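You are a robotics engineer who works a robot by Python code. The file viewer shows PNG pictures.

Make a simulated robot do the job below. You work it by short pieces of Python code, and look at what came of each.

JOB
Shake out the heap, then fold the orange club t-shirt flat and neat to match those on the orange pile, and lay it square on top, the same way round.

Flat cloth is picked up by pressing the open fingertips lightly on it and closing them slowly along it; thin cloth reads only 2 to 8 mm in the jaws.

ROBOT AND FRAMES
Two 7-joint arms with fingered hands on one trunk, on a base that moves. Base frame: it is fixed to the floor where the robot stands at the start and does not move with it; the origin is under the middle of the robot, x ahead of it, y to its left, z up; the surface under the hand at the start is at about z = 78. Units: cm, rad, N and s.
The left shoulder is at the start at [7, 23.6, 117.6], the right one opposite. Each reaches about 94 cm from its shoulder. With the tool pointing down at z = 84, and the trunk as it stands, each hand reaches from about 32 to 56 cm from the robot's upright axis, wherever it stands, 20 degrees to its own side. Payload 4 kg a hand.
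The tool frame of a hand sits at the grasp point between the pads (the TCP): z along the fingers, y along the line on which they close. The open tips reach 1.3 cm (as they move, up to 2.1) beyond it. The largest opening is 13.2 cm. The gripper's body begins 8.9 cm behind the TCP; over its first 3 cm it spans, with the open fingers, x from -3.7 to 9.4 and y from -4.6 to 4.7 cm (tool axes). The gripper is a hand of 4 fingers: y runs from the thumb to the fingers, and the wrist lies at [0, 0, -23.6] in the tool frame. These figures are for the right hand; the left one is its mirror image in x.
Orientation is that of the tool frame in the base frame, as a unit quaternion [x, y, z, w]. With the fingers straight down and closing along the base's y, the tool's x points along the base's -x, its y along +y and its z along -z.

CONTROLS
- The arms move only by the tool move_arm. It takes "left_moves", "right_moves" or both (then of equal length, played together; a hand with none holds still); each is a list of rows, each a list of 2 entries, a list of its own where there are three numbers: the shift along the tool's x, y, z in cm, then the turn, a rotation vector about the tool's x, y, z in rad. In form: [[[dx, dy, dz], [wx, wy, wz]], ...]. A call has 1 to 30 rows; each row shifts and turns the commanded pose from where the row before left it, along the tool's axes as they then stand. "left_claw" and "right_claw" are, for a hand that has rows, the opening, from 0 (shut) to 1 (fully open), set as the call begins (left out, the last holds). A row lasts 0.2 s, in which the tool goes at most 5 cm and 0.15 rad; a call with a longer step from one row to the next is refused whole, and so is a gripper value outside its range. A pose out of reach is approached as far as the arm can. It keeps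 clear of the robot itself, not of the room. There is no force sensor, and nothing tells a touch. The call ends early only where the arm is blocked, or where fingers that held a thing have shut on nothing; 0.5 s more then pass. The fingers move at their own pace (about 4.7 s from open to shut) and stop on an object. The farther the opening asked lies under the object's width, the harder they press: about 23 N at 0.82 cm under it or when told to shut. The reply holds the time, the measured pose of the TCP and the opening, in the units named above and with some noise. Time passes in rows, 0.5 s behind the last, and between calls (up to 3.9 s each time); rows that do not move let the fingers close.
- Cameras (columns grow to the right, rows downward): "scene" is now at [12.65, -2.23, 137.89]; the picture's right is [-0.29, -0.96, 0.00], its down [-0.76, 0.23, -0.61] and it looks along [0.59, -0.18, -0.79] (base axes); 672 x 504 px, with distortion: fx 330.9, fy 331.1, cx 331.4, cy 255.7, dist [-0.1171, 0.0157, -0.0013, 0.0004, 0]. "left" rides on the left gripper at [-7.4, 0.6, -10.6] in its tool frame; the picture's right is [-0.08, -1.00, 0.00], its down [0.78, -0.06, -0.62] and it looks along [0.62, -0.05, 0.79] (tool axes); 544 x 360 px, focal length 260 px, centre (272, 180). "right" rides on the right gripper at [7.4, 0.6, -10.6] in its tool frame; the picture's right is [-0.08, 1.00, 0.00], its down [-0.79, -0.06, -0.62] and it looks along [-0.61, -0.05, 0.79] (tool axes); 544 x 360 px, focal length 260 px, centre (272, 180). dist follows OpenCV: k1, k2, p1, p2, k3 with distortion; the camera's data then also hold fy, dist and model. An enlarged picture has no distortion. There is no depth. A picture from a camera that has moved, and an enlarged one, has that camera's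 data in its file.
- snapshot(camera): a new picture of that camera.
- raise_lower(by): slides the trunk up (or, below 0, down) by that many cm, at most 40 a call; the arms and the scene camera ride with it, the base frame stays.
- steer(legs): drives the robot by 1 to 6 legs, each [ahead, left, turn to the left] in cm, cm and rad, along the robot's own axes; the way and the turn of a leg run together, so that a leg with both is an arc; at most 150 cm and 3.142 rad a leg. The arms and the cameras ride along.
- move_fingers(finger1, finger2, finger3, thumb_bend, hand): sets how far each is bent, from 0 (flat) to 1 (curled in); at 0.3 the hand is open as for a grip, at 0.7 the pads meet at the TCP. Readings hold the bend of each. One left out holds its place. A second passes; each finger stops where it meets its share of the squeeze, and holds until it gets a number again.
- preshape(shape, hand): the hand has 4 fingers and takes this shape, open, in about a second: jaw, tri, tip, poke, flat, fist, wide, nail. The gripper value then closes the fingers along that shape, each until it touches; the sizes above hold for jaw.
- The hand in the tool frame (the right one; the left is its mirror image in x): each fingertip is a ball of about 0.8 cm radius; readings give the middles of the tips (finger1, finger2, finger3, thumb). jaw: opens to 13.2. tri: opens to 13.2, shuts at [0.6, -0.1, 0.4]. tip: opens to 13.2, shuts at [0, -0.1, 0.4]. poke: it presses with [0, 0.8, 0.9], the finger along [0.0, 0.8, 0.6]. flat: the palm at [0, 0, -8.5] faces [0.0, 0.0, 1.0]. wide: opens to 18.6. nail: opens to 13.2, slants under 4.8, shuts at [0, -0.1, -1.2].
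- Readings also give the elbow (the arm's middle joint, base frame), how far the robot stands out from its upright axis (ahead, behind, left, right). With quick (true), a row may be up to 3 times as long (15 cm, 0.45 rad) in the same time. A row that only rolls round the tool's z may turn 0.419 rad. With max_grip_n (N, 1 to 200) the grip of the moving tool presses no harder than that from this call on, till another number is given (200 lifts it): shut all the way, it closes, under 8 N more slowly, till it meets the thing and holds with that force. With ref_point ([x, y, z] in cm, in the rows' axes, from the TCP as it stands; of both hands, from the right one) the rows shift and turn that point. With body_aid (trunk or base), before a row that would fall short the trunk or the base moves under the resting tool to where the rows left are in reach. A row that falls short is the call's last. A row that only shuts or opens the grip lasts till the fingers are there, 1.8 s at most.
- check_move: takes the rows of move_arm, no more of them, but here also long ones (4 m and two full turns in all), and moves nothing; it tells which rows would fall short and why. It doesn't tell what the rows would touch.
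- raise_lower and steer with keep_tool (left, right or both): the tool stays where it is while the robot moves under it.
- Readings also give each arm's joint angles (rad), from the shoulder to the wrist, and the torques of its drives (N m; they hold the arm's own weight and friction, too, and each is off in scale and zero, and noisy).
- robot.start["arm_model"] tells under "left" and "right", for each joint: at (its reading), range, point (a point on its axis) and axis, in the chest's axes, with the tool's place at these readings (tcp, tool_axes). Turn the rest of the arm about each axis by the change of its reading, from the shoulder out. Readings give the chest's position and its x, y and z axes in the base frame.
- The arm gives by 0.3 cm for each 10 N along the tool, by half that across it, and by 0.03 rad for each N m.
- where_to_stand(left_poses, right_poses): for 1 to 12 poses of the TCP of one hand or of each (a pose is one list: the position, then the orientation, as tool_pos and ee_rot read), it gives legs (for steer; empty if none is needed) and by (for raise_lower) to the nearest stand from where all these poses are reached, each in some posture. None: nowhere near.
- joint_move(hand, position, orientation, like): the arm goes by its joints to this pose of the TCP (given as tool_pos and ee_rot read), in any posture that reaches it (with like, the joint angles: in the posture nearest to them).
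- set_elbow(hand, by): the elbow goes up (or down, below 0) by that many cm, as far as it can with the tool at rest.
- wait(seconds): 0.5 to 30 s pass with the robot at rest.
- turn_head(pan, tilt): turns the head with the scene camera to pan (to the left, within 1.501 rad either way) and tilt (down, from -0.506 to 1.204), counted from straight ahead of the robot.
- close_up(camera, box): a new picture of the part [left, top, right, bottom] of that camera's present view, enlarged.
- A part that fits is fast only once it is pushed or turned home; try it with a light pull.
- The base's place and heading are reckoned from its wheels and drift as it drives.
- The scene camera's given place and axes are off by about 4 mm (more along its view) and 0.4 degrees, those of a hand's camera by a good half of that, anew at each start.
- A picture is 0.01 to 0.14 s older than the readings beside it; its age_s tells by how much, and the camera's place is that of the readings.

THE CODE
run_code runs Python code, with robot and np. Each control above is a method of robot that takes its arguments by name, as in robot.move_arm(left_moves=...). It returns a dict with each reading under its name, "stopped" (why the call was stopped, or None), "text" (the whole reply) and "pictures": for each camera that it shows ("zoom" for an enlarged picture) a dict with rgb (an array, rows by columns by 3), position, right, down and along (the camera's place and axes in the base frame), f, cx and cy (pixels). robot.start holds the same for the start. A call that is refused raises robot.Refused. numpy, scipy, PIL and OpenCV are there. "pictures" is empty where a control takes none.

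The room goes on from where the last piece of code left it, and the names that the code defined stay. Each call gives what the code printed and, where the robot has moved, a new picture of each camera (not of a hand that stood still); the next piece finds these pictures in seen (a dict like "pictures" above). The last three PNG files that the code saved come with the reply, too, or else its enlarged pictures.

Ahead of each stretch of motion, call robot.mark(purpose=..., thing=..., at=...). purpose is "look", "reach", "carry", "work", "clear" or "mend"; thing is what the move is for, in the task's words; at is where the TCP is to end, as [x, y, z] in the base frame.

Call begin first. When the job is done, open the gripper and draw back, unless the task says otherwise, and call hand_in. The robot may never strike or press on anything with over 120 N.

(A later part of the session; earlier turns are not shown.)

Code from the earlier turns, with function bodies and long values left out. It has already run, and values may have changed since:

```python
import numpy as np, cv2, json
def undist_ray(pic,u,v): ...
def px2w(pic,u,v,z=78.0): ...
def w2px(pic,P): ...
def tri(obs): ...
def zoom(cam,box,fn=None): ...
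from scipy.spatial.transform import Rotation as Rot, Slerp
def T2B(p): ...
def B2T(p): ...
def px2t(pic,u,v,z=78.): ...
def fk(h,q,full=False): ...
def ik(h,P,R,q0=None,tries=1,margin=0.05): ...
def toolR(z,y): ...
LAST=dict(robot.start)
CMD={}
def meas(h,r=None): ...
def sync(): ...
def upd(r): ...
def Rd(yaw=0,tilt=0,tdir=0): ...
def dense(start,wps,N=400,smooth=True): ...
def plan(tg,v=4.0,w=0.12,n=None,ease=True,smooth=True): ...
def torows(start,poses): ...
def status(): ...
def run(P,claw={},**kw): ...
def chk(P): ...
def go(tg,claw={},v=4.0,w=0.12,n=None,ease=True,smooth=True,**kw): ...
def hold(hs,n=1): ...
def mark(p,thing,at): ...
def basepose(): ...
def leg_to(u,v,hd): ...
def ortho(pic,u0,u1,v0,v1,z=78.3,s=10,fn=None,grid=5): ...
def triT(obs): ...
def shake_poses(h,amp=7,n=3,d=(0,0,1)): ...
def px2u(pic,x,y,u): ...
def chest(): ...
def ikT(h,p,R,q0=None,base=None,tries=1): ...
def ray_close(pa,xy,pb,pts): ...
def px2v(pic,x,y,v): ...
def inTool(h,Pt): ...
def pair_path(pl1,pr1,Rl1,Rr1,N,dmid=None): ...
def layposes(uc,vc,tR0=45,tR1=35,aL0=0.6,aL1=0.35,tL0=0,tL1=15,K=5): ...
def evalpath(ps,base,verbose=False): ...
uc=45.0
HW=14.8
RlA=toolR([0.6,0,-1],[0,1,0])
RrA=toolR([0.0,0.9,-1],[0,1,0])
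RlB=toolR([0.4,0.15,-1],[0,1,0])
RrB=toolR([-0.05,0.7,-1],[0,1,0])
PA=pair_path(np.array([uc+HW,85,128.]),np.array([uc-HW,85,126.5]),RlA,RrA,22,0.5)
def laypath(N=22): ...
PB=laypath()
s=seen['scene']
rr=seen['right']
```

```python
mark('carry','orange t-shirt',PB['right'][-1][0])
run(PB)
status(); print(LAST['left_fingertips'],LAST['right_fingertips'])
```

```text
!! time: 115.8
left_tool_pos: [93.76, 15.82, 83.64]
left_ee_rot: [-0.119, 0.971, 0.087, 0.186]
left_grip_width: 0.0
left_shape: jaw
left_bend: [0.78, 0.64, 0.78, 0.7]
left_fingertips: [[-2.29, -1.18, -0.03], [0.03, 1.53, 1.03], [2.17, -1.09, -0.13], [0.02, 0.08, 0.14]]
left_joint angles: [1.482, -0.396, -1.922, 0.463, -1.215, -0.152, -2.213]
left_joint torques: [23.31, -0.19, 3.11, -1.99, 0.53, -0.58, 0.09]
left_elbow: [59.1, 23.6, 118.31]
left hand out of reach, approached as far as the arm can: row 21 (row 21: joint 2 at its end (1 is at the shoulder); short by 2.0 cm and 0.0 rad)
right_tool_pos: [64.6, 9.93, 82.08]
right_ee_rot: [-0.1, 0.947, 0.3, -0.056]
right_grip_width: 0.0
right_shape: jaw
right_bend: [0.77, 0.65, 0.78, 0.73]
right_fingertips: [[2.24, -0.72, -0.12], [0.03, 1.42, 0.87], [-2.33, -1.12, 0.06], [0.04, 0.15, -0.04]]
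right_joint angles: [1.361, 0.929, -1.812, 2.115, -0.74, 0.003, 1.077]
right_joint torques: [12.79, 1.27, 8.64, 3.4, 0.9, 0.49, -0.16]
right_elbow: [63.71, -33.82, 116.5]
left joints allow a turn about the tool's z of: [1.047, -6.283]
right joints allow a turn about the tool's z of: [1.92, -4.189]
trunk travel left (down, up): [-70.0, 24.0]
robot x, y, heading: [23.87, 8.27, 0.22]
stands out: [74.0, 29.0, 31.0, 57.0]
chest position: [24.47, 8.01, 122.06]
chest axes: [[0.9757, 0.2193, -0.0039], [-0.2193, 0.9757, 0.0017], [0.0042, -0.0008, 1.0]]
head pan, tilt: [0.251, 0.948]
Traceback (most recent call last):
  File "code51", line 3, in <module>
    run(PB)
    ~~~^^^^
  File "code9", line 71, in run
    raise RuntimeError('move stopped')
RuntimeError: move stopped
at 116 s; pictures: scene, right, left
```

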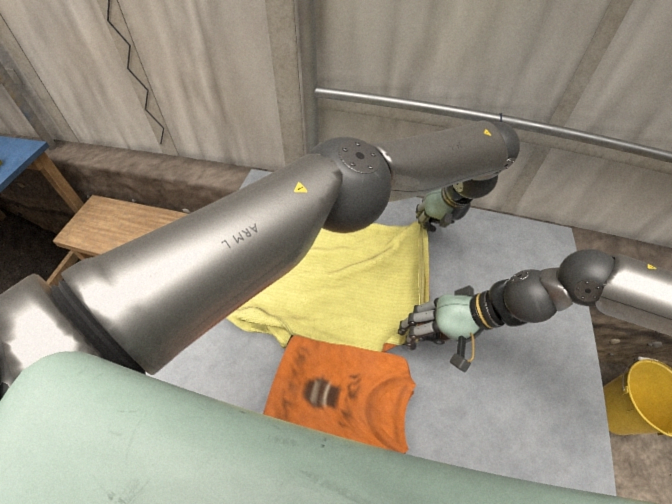

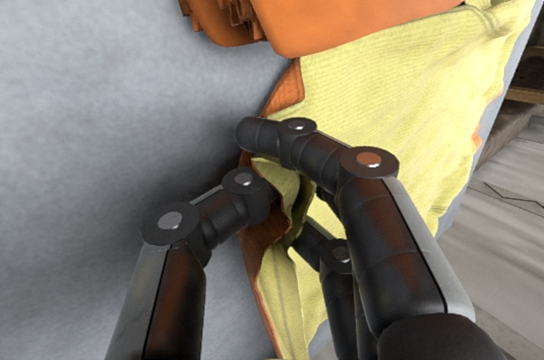

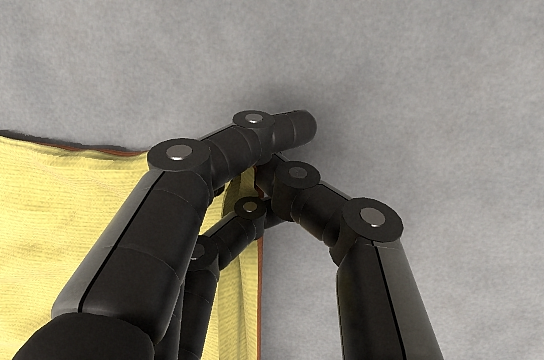

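```python
status()
Za=zoom('scene',[210,190,470,370],'z1.png')
ortho(Za,15,75,25,92,fn='z2.png')
Zr=zoom('right',[230,0,544,260],'z3.png')
```

```text
left T [59.83 40.05 83.64] err [0. 0. 0.] ang 0.000 grip 0.0 q [1.482, -0.396, -1.922, 0.463, -1.215, -0.152, -2.213]
right T [30.09 40.71 82.08] err [0. 0. 0.] ang 0.000 grip 0.0 q [1.361, 0.929, -1.812, 2.115, -0.74, 0.003, 1.077]
t 115.8 chest [ -9.48  47.66 122.06] stopped None
at 116 s; pictures: z1.png, z2.png, z3.png
```

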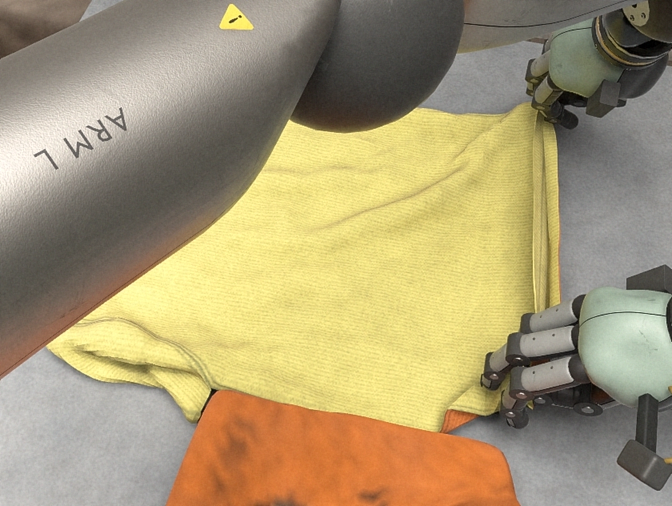

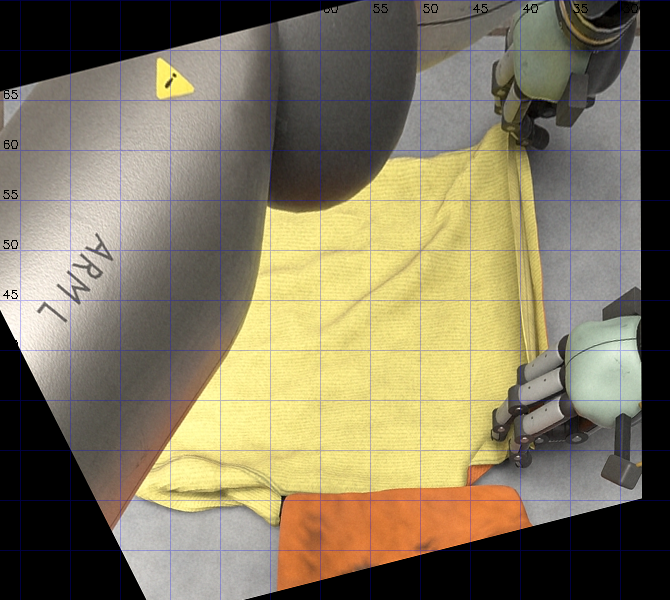

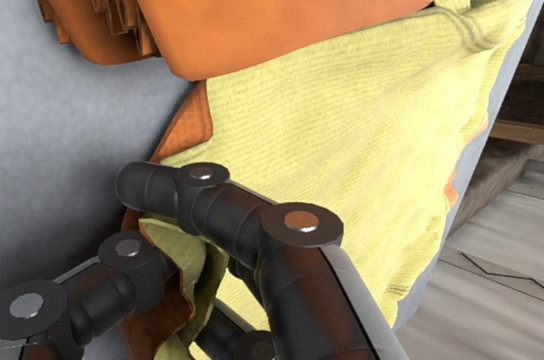

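```python
mark('carry','orange t-shirt',[59.8,40,81])
upd(robot.raise_lower(by=-2.6,keep_tool='right')); sync(); status()
pl,Rl=CMD['left']; pr,Rr=CMD['right']
P0=plan({'left':[(pl+[0,-0.5,0],Rl)],'right':[(pr+[-0.3,-1.0,-0.9],Rr)]},n=3,ease=False)
print(chk(P0))
```

```text
left T [59.82 40.11 81.08] err [0. 0. 0.] ang 0.000 grip 0.0 q [1.473, -0.396, -1.909, 0.45, -1.213, -0.166, -2.227]
right T [30.03 40.72 82.16] err [0. 0. 0.] ang 0.000 grip 0.0 q [1.408, 0.946, -1.792, 2.157, -0.773, 0.023, 1.127]
t 117.1 chest [ -9.51  47.66 119.77] stopped None
every row is in reach
left fingertips at the last pose, as now bent (base frame): [[96.0, 15.1, 81.9], [93.6, 17.3, 80.3], [91.9, 14.1, 80.1], [93.7, 15.8, 81.0]]
right fingertips at the last pose, as now bent (base frame): [[62.3, 7.7, 81.0], [64.1, 10.5, 81.3], [66.9, 8.5, 80.4], [64.4, 8.9, 81.2]]
at 117 s; pictures: scene, left
```

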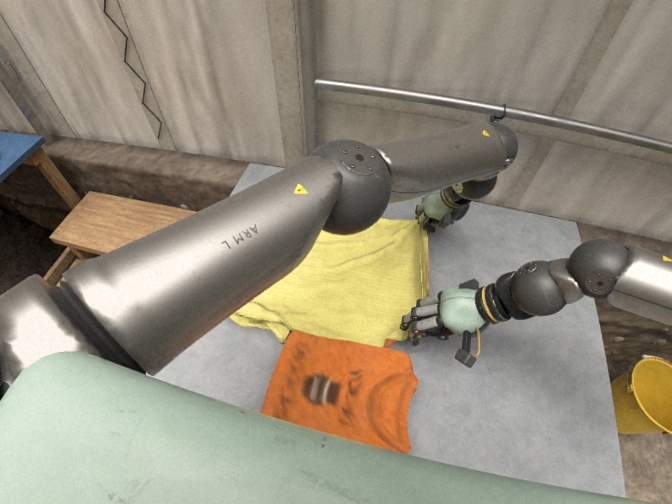

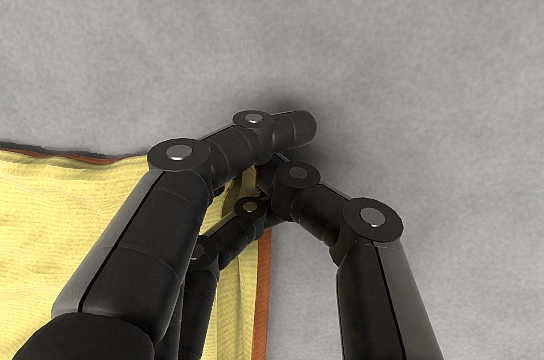

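```python
mark('clear','orange t-shirt',[32,27,94])
pl,Rl=CMD['left']; pr,Rr=CMD['right']
run(P0)
pl,Rl=CMD['left']; pr,Rr=CMD['right']
P1=plan({'left':[(pl+[0,0,5],Rl),([52,62,99],Rd(20,15,0)),([40,86,99],Rd(60,0))],'right':[(pr+[0,-5,2],Rr),([31,29,90],Rd(20,15,90)),([32,27,94],Rd(50,0))]},v=3.5)
P1={h:[CMD[h]]*6+P1[h] for h in P1}
print(len(P1['left']),chk(P1))
run(P1,claw={'left':0.27,'right':0.25}); status()
```

```text
25 every row is in reach
left fingertips at the last pose, as now bent (base frame): [[66.0, 58.5, 98.9], [62.8, 57.1, 97.9], [64.6, 54.1, 99.0], [64.1, 56.7, 98.8]]
right fingertips at the last pose, as now bent (base frame): [[69.1, -5.4, 94.1], [68.2, -2.4, 93.1], [71.5, -1.5, 94.0], [69.4, -3.0, 94.0]]
left T [39.97 86.42 98.85] err [-0.03  0.42 -0.15] ang 0.006 grip 3.54 q [2.334, 0.981, -2.29, 1.81, -1.426, 0.374, -1.384]
right T [32.   27.09 93.95] err [-0.    0.09 -0.05] ang 0.006 grip 3.26 q [2.122, 0.785, -2.037, 2.244, -1.288, 0.262, 0.531]
t 125.0 chest [ -9.58  47.94 119.39] stopped None
at 125 s; pictures: scene, right, left
```

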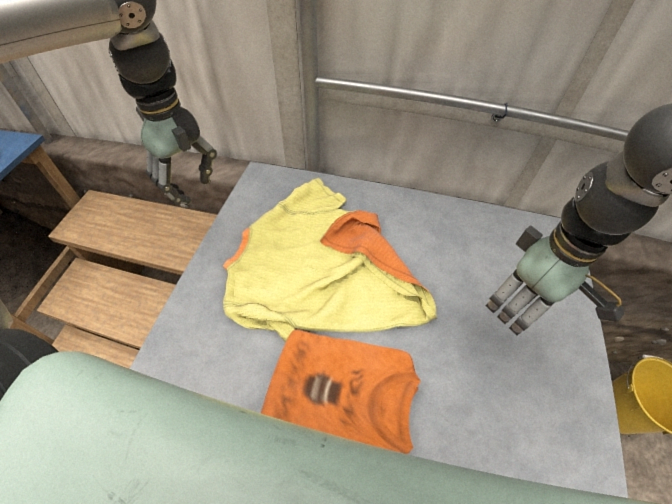

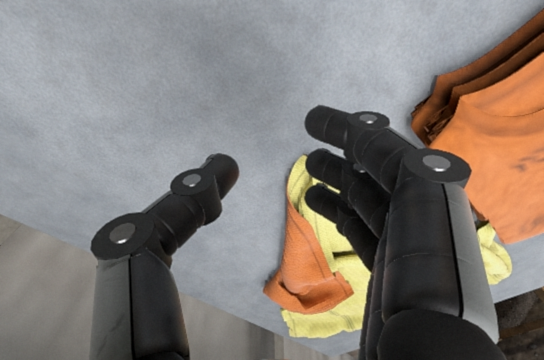

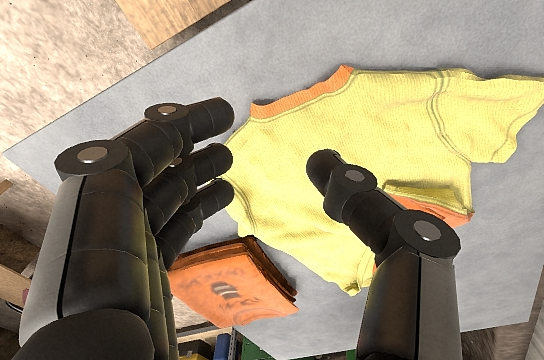

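```python
Za=zoom('scene',[210,165,450,345],'z1.png')
ortho(Za,15,75,25,92,z=78.6,fn='z2.png')
Zb=zoom('scene',[305,195,445,330],'z3.png')
sA=seen['scene']; lA=seen['left']; rA=seen['right']
```

```text
at 125 s; pictures: z1.png, z2.png, z3.png
```

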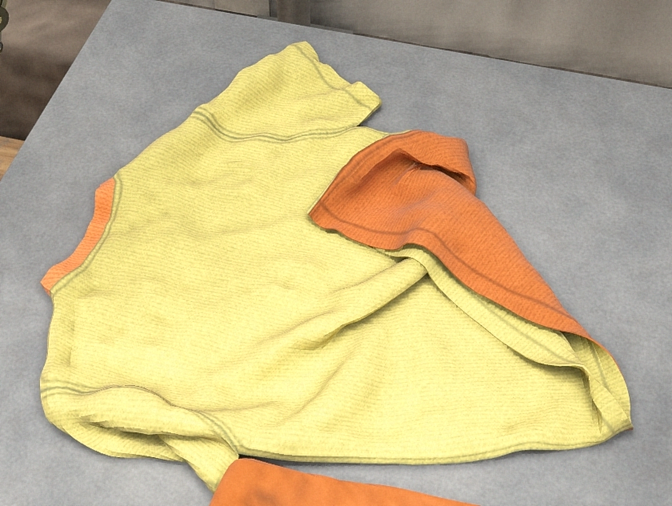

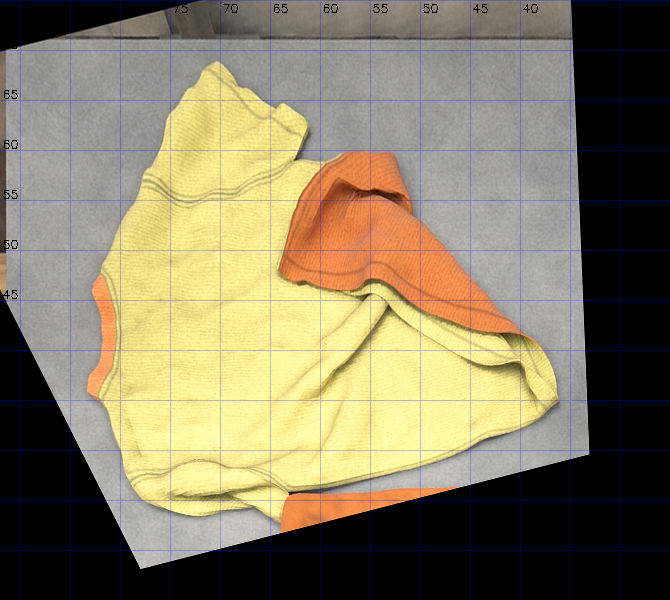

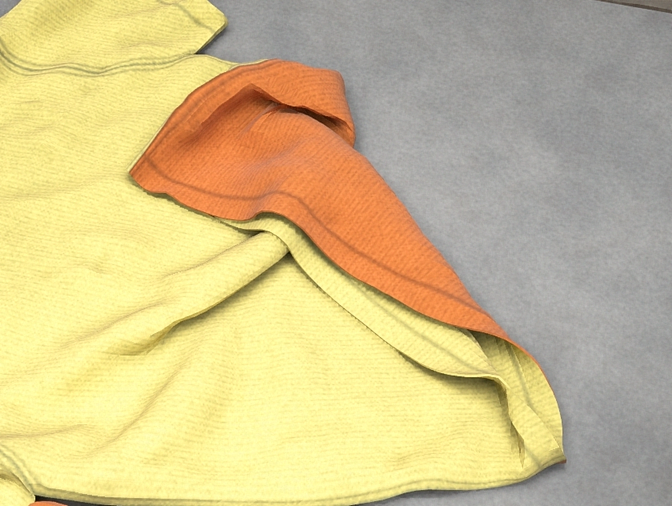

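```python
Zl=zoom('left',[350,130,500,250],'z1.png')
Zr=zoom('right',[240,140,400,340],'z2.png')
print('corner',triT([(Zb,129,176),(lA,384,186)]),triT([(Zb,129,176),(rA,353,293)]))
print('collar far',triT([(Za,116,176),(lA,353,70)]),'collar near',triT([(Za,42,284),(lA,251,104)]))
print('armpit far',triT([(Za,357,126),(lA,472,162)]),'sleeve low',triT([(Za,381,107),(lA,503,163)]),'sh seam',triT([(Za,196,112),(lA,440,72)]))
print('near hem corner',triT([(Za,633,428),(rA,304,155)]),triT([(Za,633,428),(lA,353,295)]))
```

```text
corner (array([47.33, 63.82, 79.49]), array([0.26, 0.26])) (array([47.26, 63.83, 79.9 ]), array([0.42, 0.42]))
collar far (array([47.7 , 81.62, 78.82]), array([0.02, 0.02])) collar near (array([35.54, 83.01, 78.87]), array([0.09, 0.09]))
armpit far (array([59.29, 62.5 , 78.85]), array([0.41, 0.41])) sleeve low (array([62.69, 60.89, 78.94]), array([0.82, 0.82])) sh seam (array([56.44, 77.31, 79.1 ]), array([0.08, 0.08]))
near hem corner (array([35.32, 36.07, 78.45]), array([0.38, 0.38])) (array([34.88, 36.01, 79.96]), array([0.74, 0.74]))
at 125 s; pictures: z1.png, z2.png
```

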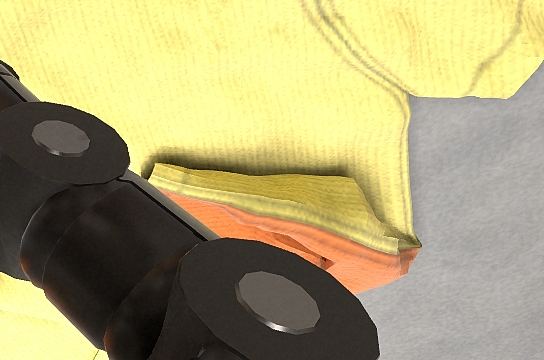

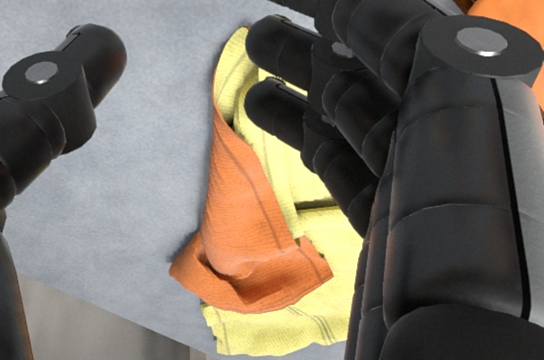

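```python
Rg=Rd(-12,5,60)
pg=np.array([49.7,62.0,80.4])
P=plan({'right':[(pg+[0,0,6],Rg)],'left':[([25,74,92],Rd(90,0))]},v=3.5)
print(len(P['right']),chk(P))
P2=plan({'right':[(pg+[0,0,6],Rg),(pg,Rg),([53,52,90],Rd(35,8,0)),([58.5,37,81],Rd(90,10,0))]},v=3.5)
print(chk(P2))
print(ikT('right',pg,Rg),ikT('right',[58.5,37,80],Rd(90,10,0)))
for yaw in (90,60,120,0): print(yaw,ikT('left',[28.5,37,79.5],Rd(yaw)))
```

```text
14 every row is in reach
left fingertips at the last pose, as now bent (base frame): [[49.3, 43.3, 91.5], [49.7, 41.0, 91.5], [50.2, 38.8, 91.4], [54.9, 42.2, 91.6]]
right fingertips at the last pose, as now bent (base frame): [[76.7, 37.4, 85.8], [79.0, 37.5, 85.8], [81.3, 37.4, 85.9], [79.1, 32.3, 85.5]]
every row is in reach
right fingertips at the last pose, as now bent (base frame): [[91.4, 9.7, 79.9], [90.8, 12.0, 79.9], [90.4, 14.2, 79.9], [95.8, 13.1, 80.9]]
(np.float64(0.2819471241687759), array([ 1.56, -0.35, -1.99,  0.69, -1.19,  0.31,  1.33])) (np.float64(0.0007681548256187684), array([ 1.7 ,  0.16, -2.2 ,  1.1 , -0.97,  0.23, -0.54]))
90 (np.float64(4.007143845351154e-05), array([ 1.63, -0.14, -1.9 ,  1.66, -1.23,  0.02,  0.23]))
60 (np.float64(3.0985653137673146e-05), array([ 1.66, -0.16, -1.94,  1.67, -1.18,  0.05, -0.27]))
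120 (np.float64(0.0007457806223436329), array([ 1.61, -0.14, -1.88,  1.65, -1.25,  0.01,  0.74]))
0 (np.float64(1.9060768676336236e-05), array([ 1.75, -0.19, -2.02,  1.69, -1.07,  0.12, -1.27]))
at 125 s; pictures: scene
```

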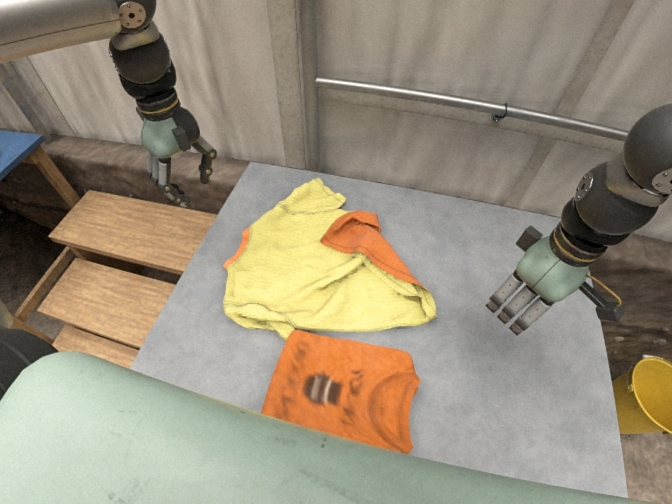

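```python
mark('mend','folded-back hem corner of the orange t-shirt',pg)
upd(robot.raise_lower(by=-4)); sync()
print(ikT('right',pg,Rg))
P=plan({'right':[(pg+[0,0,6],Rg)],'left':[([24.5,73,90],Rd(90,0))]},v=3.5)
print(len(P['right']),chk(P))
run(P); status()
Zr=zoom('right',[150,40,400,240],'z1.png')
Zl=zoom('left',[150,20,400,260],'z2.png')
```

```text
(np.float64(0.022483566167800707), array([ 1.66, -0.35, -2.01,  0.74, -1.21,  0.39,  1.37]))
14 every row is in reach
left fingertips at the last pose, as now bent (base frame): [[49.1, 41.9, 89.4], [49.6, 39.6, 89.4], [50.1, 37.4, 89.3], [54.8, 40.8, 89.5]]
right fingertips at the last pose, as now bent (base frame): [[76.9, 37.3, 85.9], [79.2, 37.5, 86.0], [81.5, 37.4, 86.1], [79.2, 32.3, 85.7]]
left T [24.59 72.99 89.94] err [ 0.09 -0.01 -0.06] ang 0.008 grip 3.54 q [2.117, 1.028, -1.948, 2.519, -1.403, 0.237, -0.117]
right T [49.79 61.94 86.28] err [ 0.09 -0.06 -0.12] ang 0.007 grip 3.26 q [1.782, -0.326, -1.979, 0.812, -1.26, 0.456, 1.4]
t 130.1 chest [ -9.54  48.08 115.48] stopped None
at 130 s; pictures: scene, right, left, z1.png, z2.png
```

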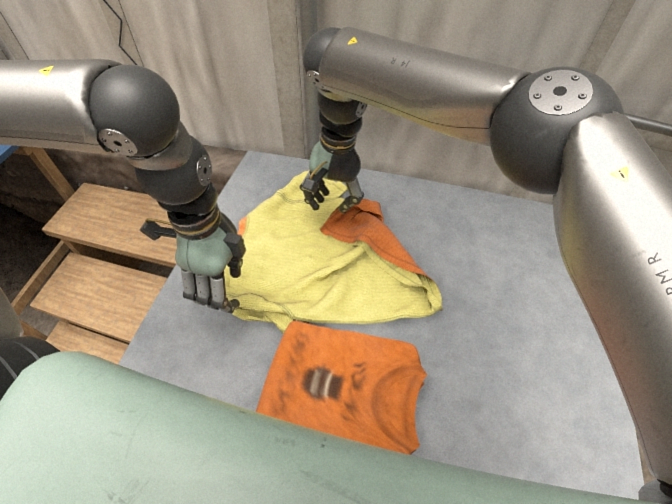

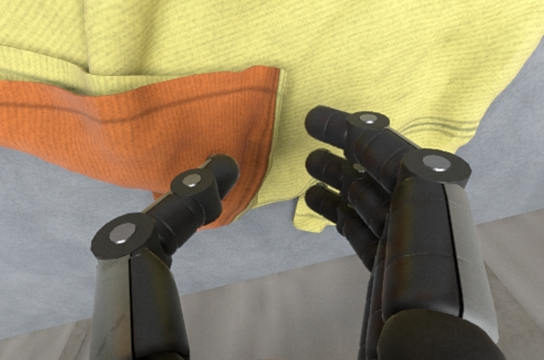

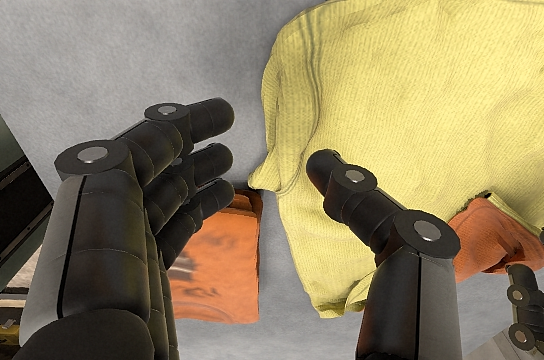

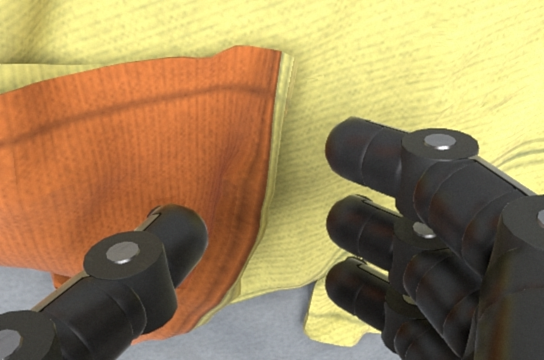

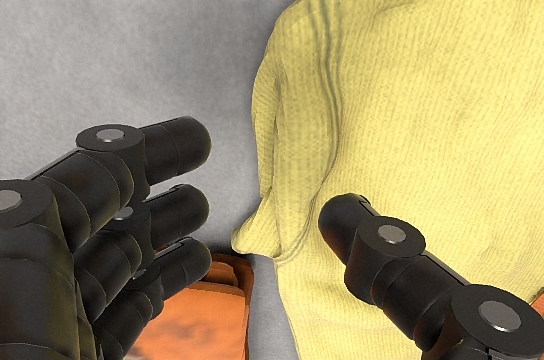

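```python
print('corner',triT([(Zb,129,176),(Zr,283,52),(lA,384,186)]))
print('stitch@seam',triT([(Zb,146,158),(Zr,272,102)]))
print('hem bump',triT([(Zb,150,192),(Zr,236,46)]))
print('armpit',triT([(Za,357,126),(Zr,318,283)]),'sleeve low',triT([(Za,381,107),(Zr,308,338)]))
for z in (79.5,80.5,81.5): print(z,px2t(Zr,272,170,z),px2t(Zr,255,250,z), px2t(Zb,165,128,z),px2t(Zb,200,88,z))
```

```text
corner (array([47.46, 63.76, 79.46]), array([0.36, 0.22, 0.16]))
stitch@seam (array([49.22, 63.07, 79.12]), array([0.33, 0.33]))
hem bump (array([47.13, 62.32, 78.39]), array([0.26, 0.26]))
armpit (array([58.34, 62.44, 79.79]), array([0.35, 0.35])) sleeve low (array([60.48, 60.95, 80.9 ]), array([0.67, 0.67]))
79.5 [52.08 62.02 79.5 ] [55.94 60.08 79.5 ] [51.36 62.69 79.5 ] [55.25 61.32 79.5 ]
80.5 [51.51 62.09 80.5 ] [55.15 60.26 80.5 ] [50.55 62.47 80.5 ] [54.37 61.13 80.5 ]
81.5 [50.94 62.16 81.5 ] [54.35 60.45 81.5 ] [49.73 62.26 81.5 ] [53.49 60.93 81.5 ]
at 130 s; pictures: none, as the robot has not moved
```

```python
pg=np.array([49.5,62.2,80.3])
mark('mend','folded-back hem corner of the orange t-shirt',pg)
go({'right':[(pg,Rg)]},v=1.8); status(); print(LAST['right_fingertips'])
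run(hold(['right'],7),claw={'right':0.0}); status(); print(LAST['right_fingertips'])
Zr=zoom('right',[170,60,400,260],'z1.png')
```

```text
left T [24.57 73.   89.93] err [ 0.07  0.   -0.07] ang 0.007 grip 3.54 q [2.117, 1.028, -1.95, 2.52, -1.403, 0.237, -0.117]
right T [49.63 62.1  80.2 ] err [ 0.13 -0.1  -0.1 ] ang 0.008 grip 3.26 q [1.667, -0.347, -2.023, 0.768, -1.196, 0.391, 1.398]
t 131.7 chest [ -9.55  48.09 115.48] stopped None
[[2.28, 2.36, 0.48], [-0.02, 2.5, 0.55], [-2.3, 2.44, 0.48], [-0.06, -2.7, 0.36]]
left T [24.56 73.01 89.92] err [ 0.06  0.01 -0.08] ang 0.007 grip 3.54 q [2.117, 1.028, -1.95, 2.52, -1.403, 0.237, -0.117]
right T [49.62 62.11 80.21] err [ 0.12 -0.09 -0.09] ang 0.008 grip 0.0 q [1.667, -0.347, -2.023, 0.77, -1.196, 0.391, 1.398]
t 135.1 chest [ -9.55  48.09 115.48] stopped None
[[2.32, -0.96, -0.06], [-0.05, 1.32, 0.85], [-2.23, -0.84, 0.07], [0.0, -0.18, 0.35]]
at 135 s; pictures: scene, right, z1.png
```

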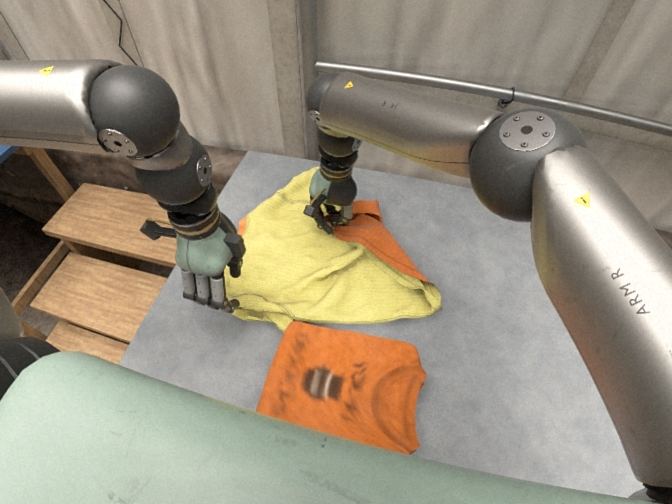

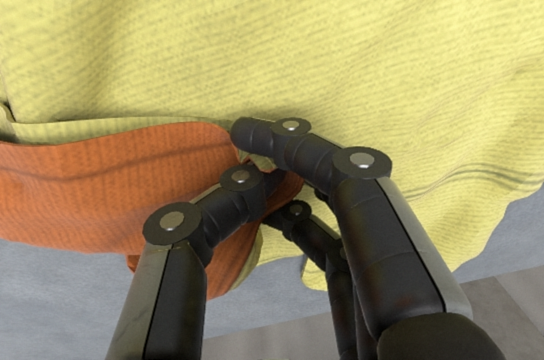

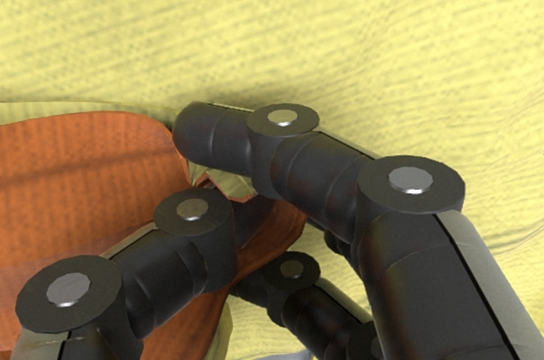

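```python
mark('mend','folded-back hem corner of the orange t-shirt',[58.5,37,81])
P=plan({'right':[([50,60.5,84],Rg),([53,51,88.5],Rd(35,8,20))]},v=2.5)
run(P); status(); print(LAST['right_fingertips'])
```

```text
left T [24.56 73.01 89.92] err [ 0.06  0.01 -0.08] ang 0.008 grip 3.54 q [2.119, 1.03, -1.95, 2.52, -1.403, 0.237, -0.119]
right T [53.11 50.89 88.42] err [ 0.11 -0.11 -0.08] ang 0.004 grip 0.0 q [1.943, -0.033, -2.11, 1.216, -1.079, 0.422, 0.689]
t 137.8 chest [ -9.55  48.04 115.47] stopped None
[[2.25, -0.99, -0.09], [-0.03, 1.41, 0.91], [-2.23, -0.84, 0.07], [-0.04, 0.1, 0.17]]
at 138 s; pictures: scene, right
```

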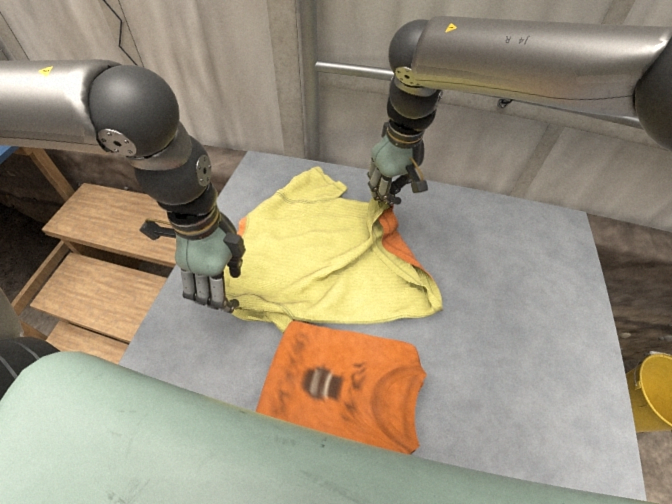

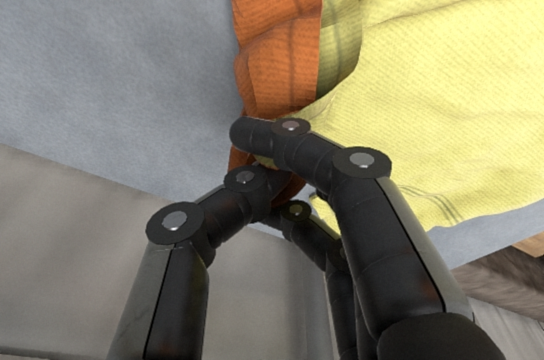

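```python
P=plan({'right':[([56.5,43,87],Rd(62,10,10)),([59,36.3,81],Rd(90,12,0))]},v=2.5)
print(chk(P))
run(P); status(); print(LAST['right_fingertips'])
Za=zoom('scene',[210,150,490,350],'z1.png')
ortho(Za,15,75,25,92,z=78.6,fn='z2.png')
```

```text
every row is in reach
right fingertips at the last pose, as now bent (base frame): [[95.4, 9.9, 81.2], [92.7, 11.6, 79.7], [94.2, 14.3, 81.1], [93.9, 11.9, 80.7]]
left T [24.56 73.01 89.91] err [ 0.06  0.01 -0.09] ang 0.008 grip 3.54 q [2.115, 1.031, -1.951, 2.52, -1.403, 0.232, -0.12]
right T [59.05 36.17 80.94] err [ 0.05 -0.13 -0.06] ang 0.007 grip 0.0 q [1.812, 0.201, -2.208, 1.213, -0.983, 0.234, -0.501]
t 140.6 chest [ -9.52  47.99 115.56] stopped None
[[2.25, -0.99, -0.09], [-0.02, 1.44, 0.89], [-2.23, -0.84, 0.07], [-0.02, 0.24, 0.12]]
at 141 s; pictures: scene, right, z1.png, z2.png
```

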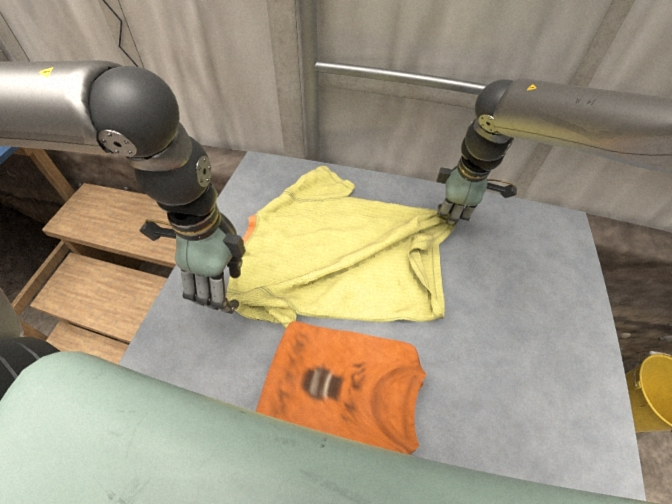

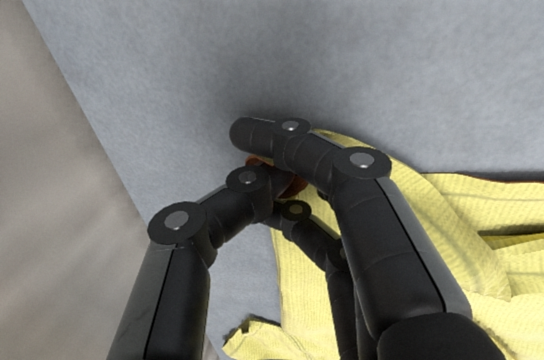

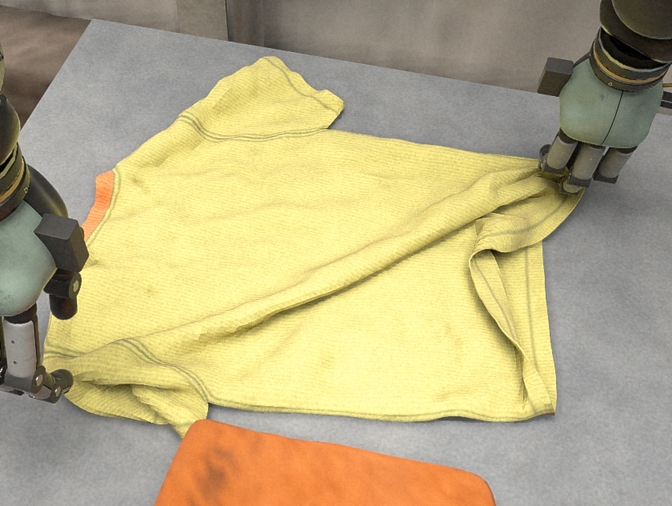

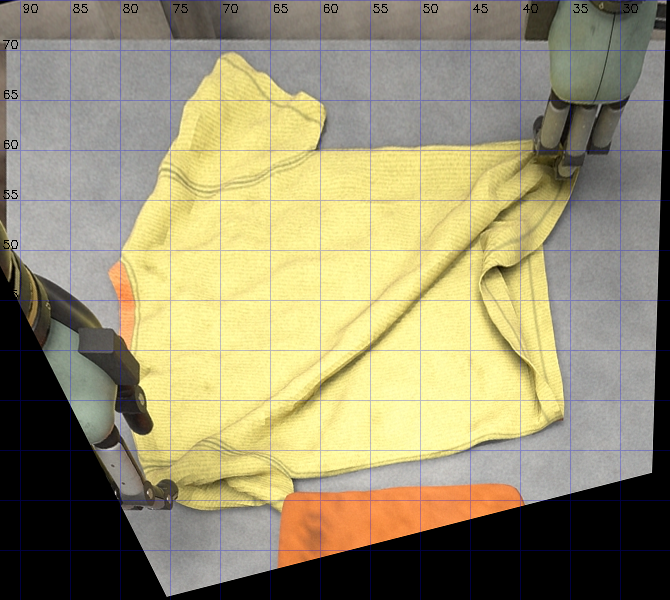

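```python
Zl=zoom('left',[190,0,370,220],'z1.png')
Zs=zoom('scene',[215,265,315,345],'z2.png')
for zt in (115.5,120,124):
    b=(-10,48,0,zt)
    print(zt,[ (round(ikT('left',p,R,base=b)[0],1),round(ikT('left',p,R,base=b)[1][3],2)) for p,R in [([25,70,79.5],Rd(90)),([21,71,85],Rd(90)),([21,71,85],Rd(90,15,180)),([19,70,80],Rd(90,15,180)),([28,37,79.5],Rd(90))]], round(ikT('right',*CMD['right'],base=b)[0],1))
```

```text
115.5 [(np.float64(0.0), np.float64(2.4)), (np.float64(3.0), np.float64(2.46)), (np.float64(0.0), np.float64(2.38)), (np.float64(0.0), np.float64(2.39)), (np.float64(0.0), np.float64(1.71))] 0.0
120 [(np.float64(0.0), np.float64(2.33)), (np.float64(1.7), np.float64(2.46)), (np.float64(0.0), np.float64(2.33)), (np.float64(0.0), np.float64(2.32)), (np.float64(0.0), np.float64(1.66))] 0.0
124 [(np.float64(0.0), np.float64(2.25)), (np.float64(0.2), np.float64(2.46)), (np.float64(0.0), np.float64(2.27)), (np.float64(0.0), np.float64(2.24)), (np.float64(0.0), np.float64(1.58))] 0.0
at 141 s; pictures: z1.png, z2.png
```

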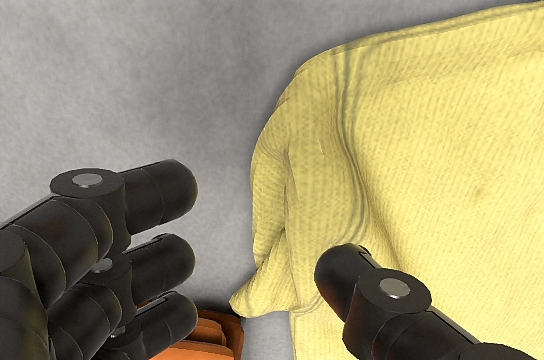

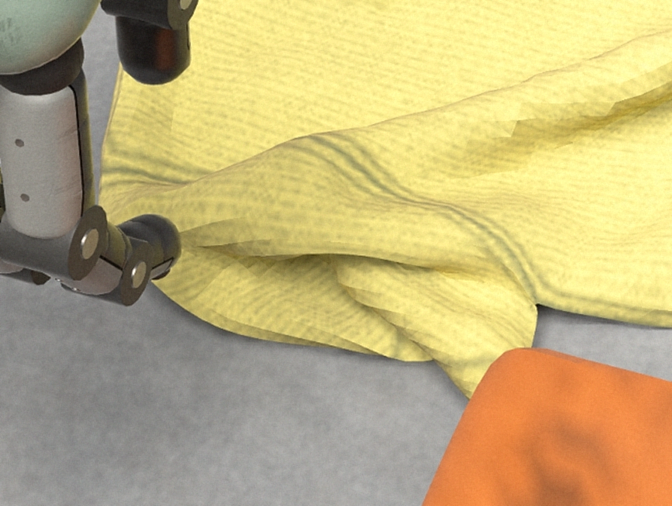

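```python
print(px2t(Zl,252,200,79.2),px2t(Zl,287,200,80),px2t(Zl,252,160,79.2),px2t(Zl,230,303,78.5))
print(triT([(Zl,255,270),(Zs,430,360)]),triT([(Zl,293,312),(Zs,536,305)]))
pg=np.array([25.1,70.5,79.5])
P=plan({'left':[(pg+[0,0.3,3.5],Rd(90)),(pg,Rd(90))]},v=1.8)
print(chk(P))
mark('mend','tucked sleeve of the orange t-shirt',pg)
run(P,claw={'left':0.2}); status(); print(LAST['left_fingertips'])
Zl=zoom('left',[150,20,400,260],'z2.png')
```

```text
[24.36 70.11 79.2 ] [26.16 70.63 80.  ] [24.22 72.32 79.2 ] [23.37 62.21 78.5 ]
(array([24.71, 65.32, 78.83]), array([0.15, 0.15])) (array([27.18, 62.66, 79.39]), array([0.35, 0.35]))
every row is in reach
left fingertips at the last pose, as now bent (base frame): [[50.3, 39.5, 78.9], [50.7, 37.3, 78.9], [51.2, 35.0, 78.8], [56.0, 38.4, 79.0]]
left T [25.25 70.47 79.87] err [ 0.15 -0.03  0.37] ang 0.014 grip 2.69 q [1.885, 0.88, -2.126, 2.423, -1.213, -0.112, -0.105]
right T [59.01 36.14 80.97] err [ 0.01 -0.16 -0.03] ang 0.007 grip 0.0 q [1.813, 0.201, -2.208, 1.213, -0.984, 0.236, -0.501]
t 143.0 chest [ -9.6   47.91 115.48] stopped None
[[-2.34, 2.17, 0.59], [0.05, 2.02, 0.51], [2.35, 2.05, 0.48], [0.01, -2.15, 0.23]]
at 143 s; pictures: scene, left, z2.png
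```

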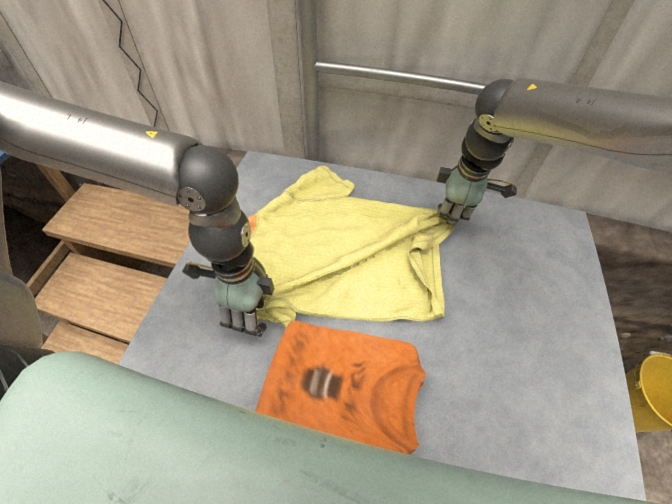

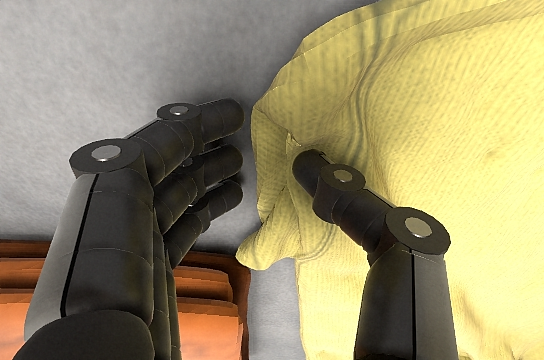

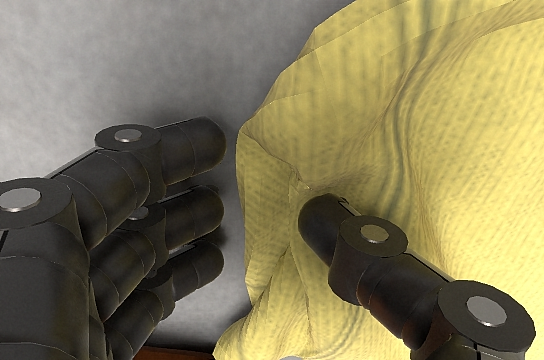

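```python
p,R=CMD['left']
run({'left':[(p+[0,0,0.25],R)]*7},claw={'left':0.0}); status(); print(LAST['left_fingertips'])
P=plan({'left':[([25.6,70.5,83],Rd(90,5,180)),([26.5,70.8,87.5],Rd(90,20,180))]},v=1.6)
print(chk(P)); run(P); status(); print(LAST['left_fingertips'])
Zs=zoom('scene',[185,235,335,355],'z2.png')
```

```text
left T [25.19 70.39 79.92] err [ 0.09 -0.11  0.17] ang 0.010 grip 0.54 q [1.887, 0.88, -2.124, 2.423, -1.215, -0.103, -0.105]
right T [59.03 36.15 80.99] err [ 0.03 -0.15 -0.01] ang 0.007 grip 0.0 q [1.813, 0.201, -2.208, 1.213, -0.984, 0.236, -0.501]
t 144.8 chest [ -9.57  47.92 115.45] stopped None
[[-2.39, 0.1, 0.64], [0.01, 0.34, 0.69], [2.31, 0.11, 0.59], [-0.08, -1.95, 0.28]]
every row is in reach
left fingertips at the last pose, as now bent (base frame): [[54.5, 40.8, 87.0], [54.1, 38.4, 87.2], [55.5, 36.3, 86.9], [55.8, 38.7, 86.9]]
left T [26.52 70.73 87.41] err [ 0.02 -0.07 -0.09] ang 0.009 grip 0.0 q [2.073, 0.766, -2.15, 2.142, -1.299, 0.522, -0.305]
right T [59.07 36.15 80.94] err [ 0.07 -0.15 -0.06] ang 0.007 grip 0.0 q [1.815, 0.202, -2.206, 1.216, -0.984, 0.234, -0.499]
t 147.1 chest [ -9.46  47.94 115.42] stopped None
[[-2.27, -1.22, -0.12], [-0.05, 0.36, 0.55], [2.33, -1.19, -0.14], [0.11, -0.37, -0.39]]
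at 147 s; pictures: scene, left, z2.png
```

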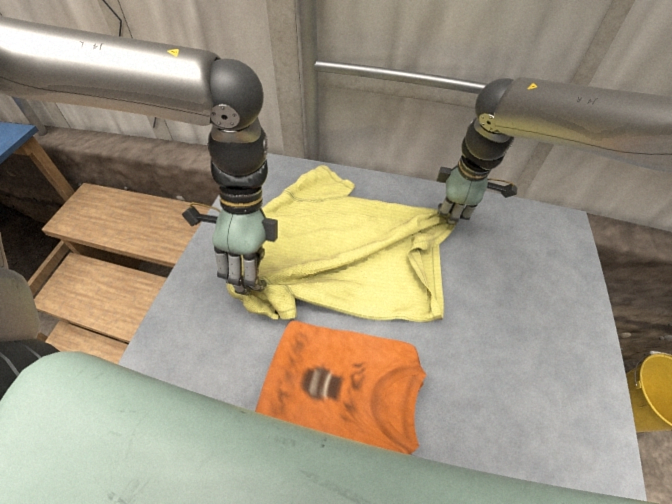

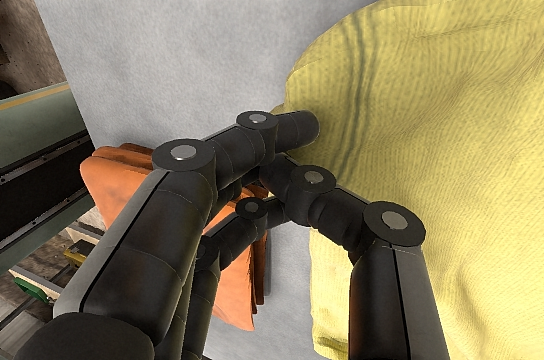

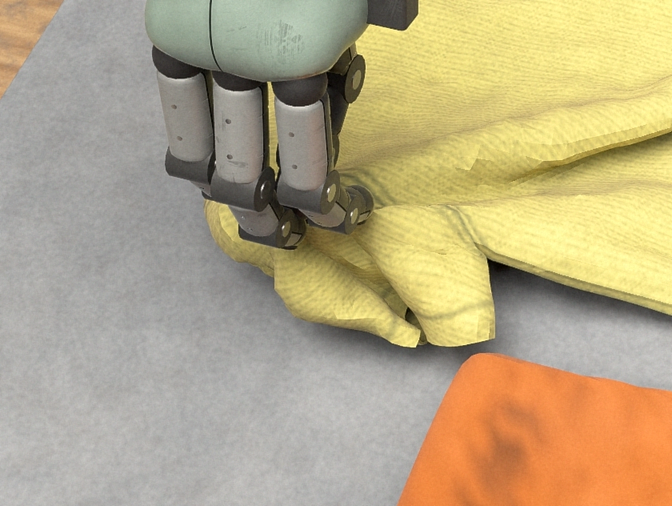

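```python
P=plan({'left':[([25.3,71,86.2],Rd(90,38,180)),([27.5,71.3,82],Rd(90,42,180))]},v=1.6)
print(chk(P)); run(P); status(); print(LAST['left_fingertips'])
Zs=zoom('scene',[185,235,335,355],'z2.png')
```

```text
every row is in reach
left fingertips at the last pose, as now bent (base frame): [[55.8, 41.6, 81.2], [54.7, 39.0, 81.7], [56.8, 37.1, 81.2], [55.9, 39.3, 81.9]]
left T [27.53 71.25 81.92] err [ 0.03 -0.05 -0.08] ang 0.004 grip 0.0 q [1.878, 0.478, -2.356, 1.684, -1.319, 0.846, -0.628]
right T [59.05 36.15 80.98] err [ 0.05 -0.15 -0.02] ang 0.007 grip 0.0 q [1.815, 0.202, -2.206, 1.218, -0.984, 0.232, -0.497]
t 149.3 chest [ -9.44  47.94 115.53] stopped None
[[-2.24, -0.99, -0.06], [0.02, 0.28, 0.59], [2.3, -1.05, -0.03], [0.03, -0.74, -0.09]]
at 149 s; pictures: scene, left, z2.png
```

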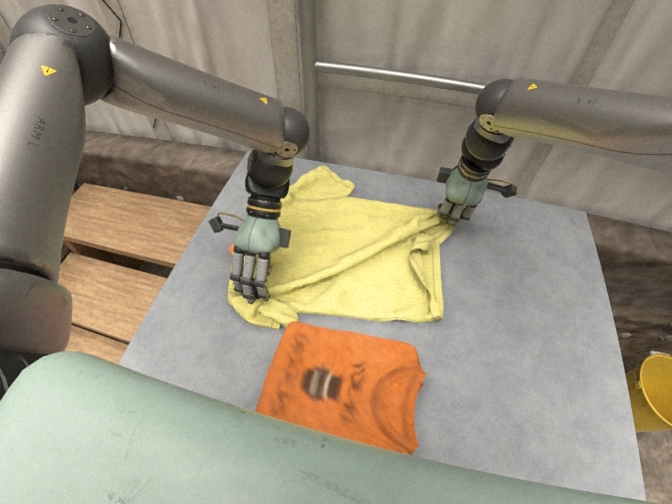

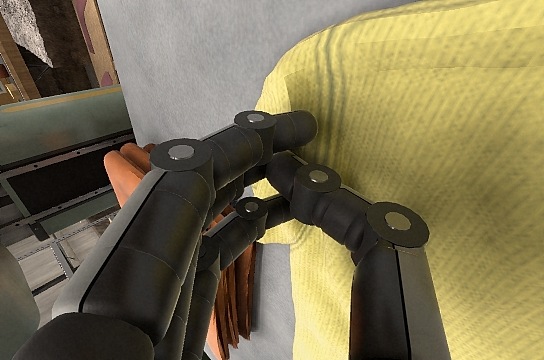

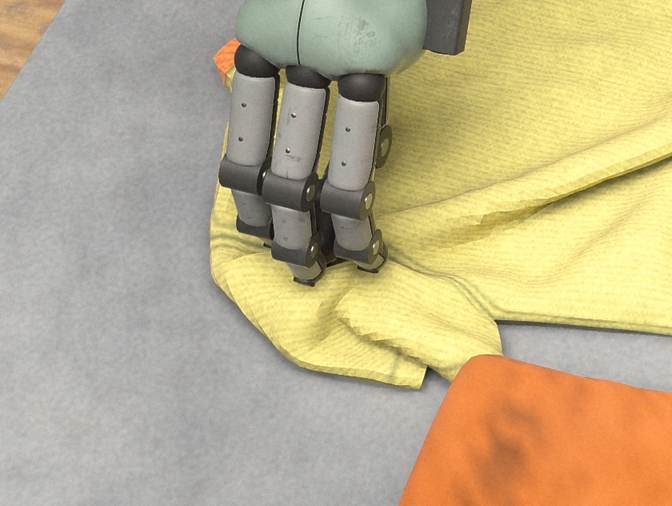

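```python
p,R=CMD['left']
mark('clear','sleeve of the orange t-shirt',[31,66,90])
P=plan({'left':[(p+[-1.0,0.3,0.3],R)]},n=6,ease=False)
CM=dict(CMD); CMD['left']=P['left'][-1]
P2=plan({'left':[(p+[2.5,0.3,5],R),([31,66,91],Rd(85,20,180))]},v=2.2); CMD.update(CM)
P={'left':P['left']+P2['left']}
print(chk(P)); run(P,claw={'left':0.27}); status()
Za=zoom('scene',[210,150,490,350],'z1.png')
ortho(Za,15,75,25,92,z=78.6,fn='z2.png')
```

```text
every row is in reach
left fingertips at the last pose, as now bent (base frame): [[60.8, 37.2, 90.6], [59.5, 34.7, 90.5], [61.4, 32.6, 90.7], [60.6, 34.8, 90.8]]
left T [30.97 65.89 90.96] err [-0.03 -0.11 -0.04] ang 0.006 grip 3.6 q [2.166, 0.557, -2.196, 1.981, -1.208, 0.682, -0.358]
right T [59.05 36.15 80.96] err [ 0.05 -0.15 -0.04] ang 0.007 grip 0.0 q [1.815, 0.202, -2.206, 1.216, -0.984, 0.234, -0.499]
t 152.8 chest [ -9.47  47.95 115.5 ] stopped None
at 153 s; pictures: scene, left, z1.png, z2.png
```

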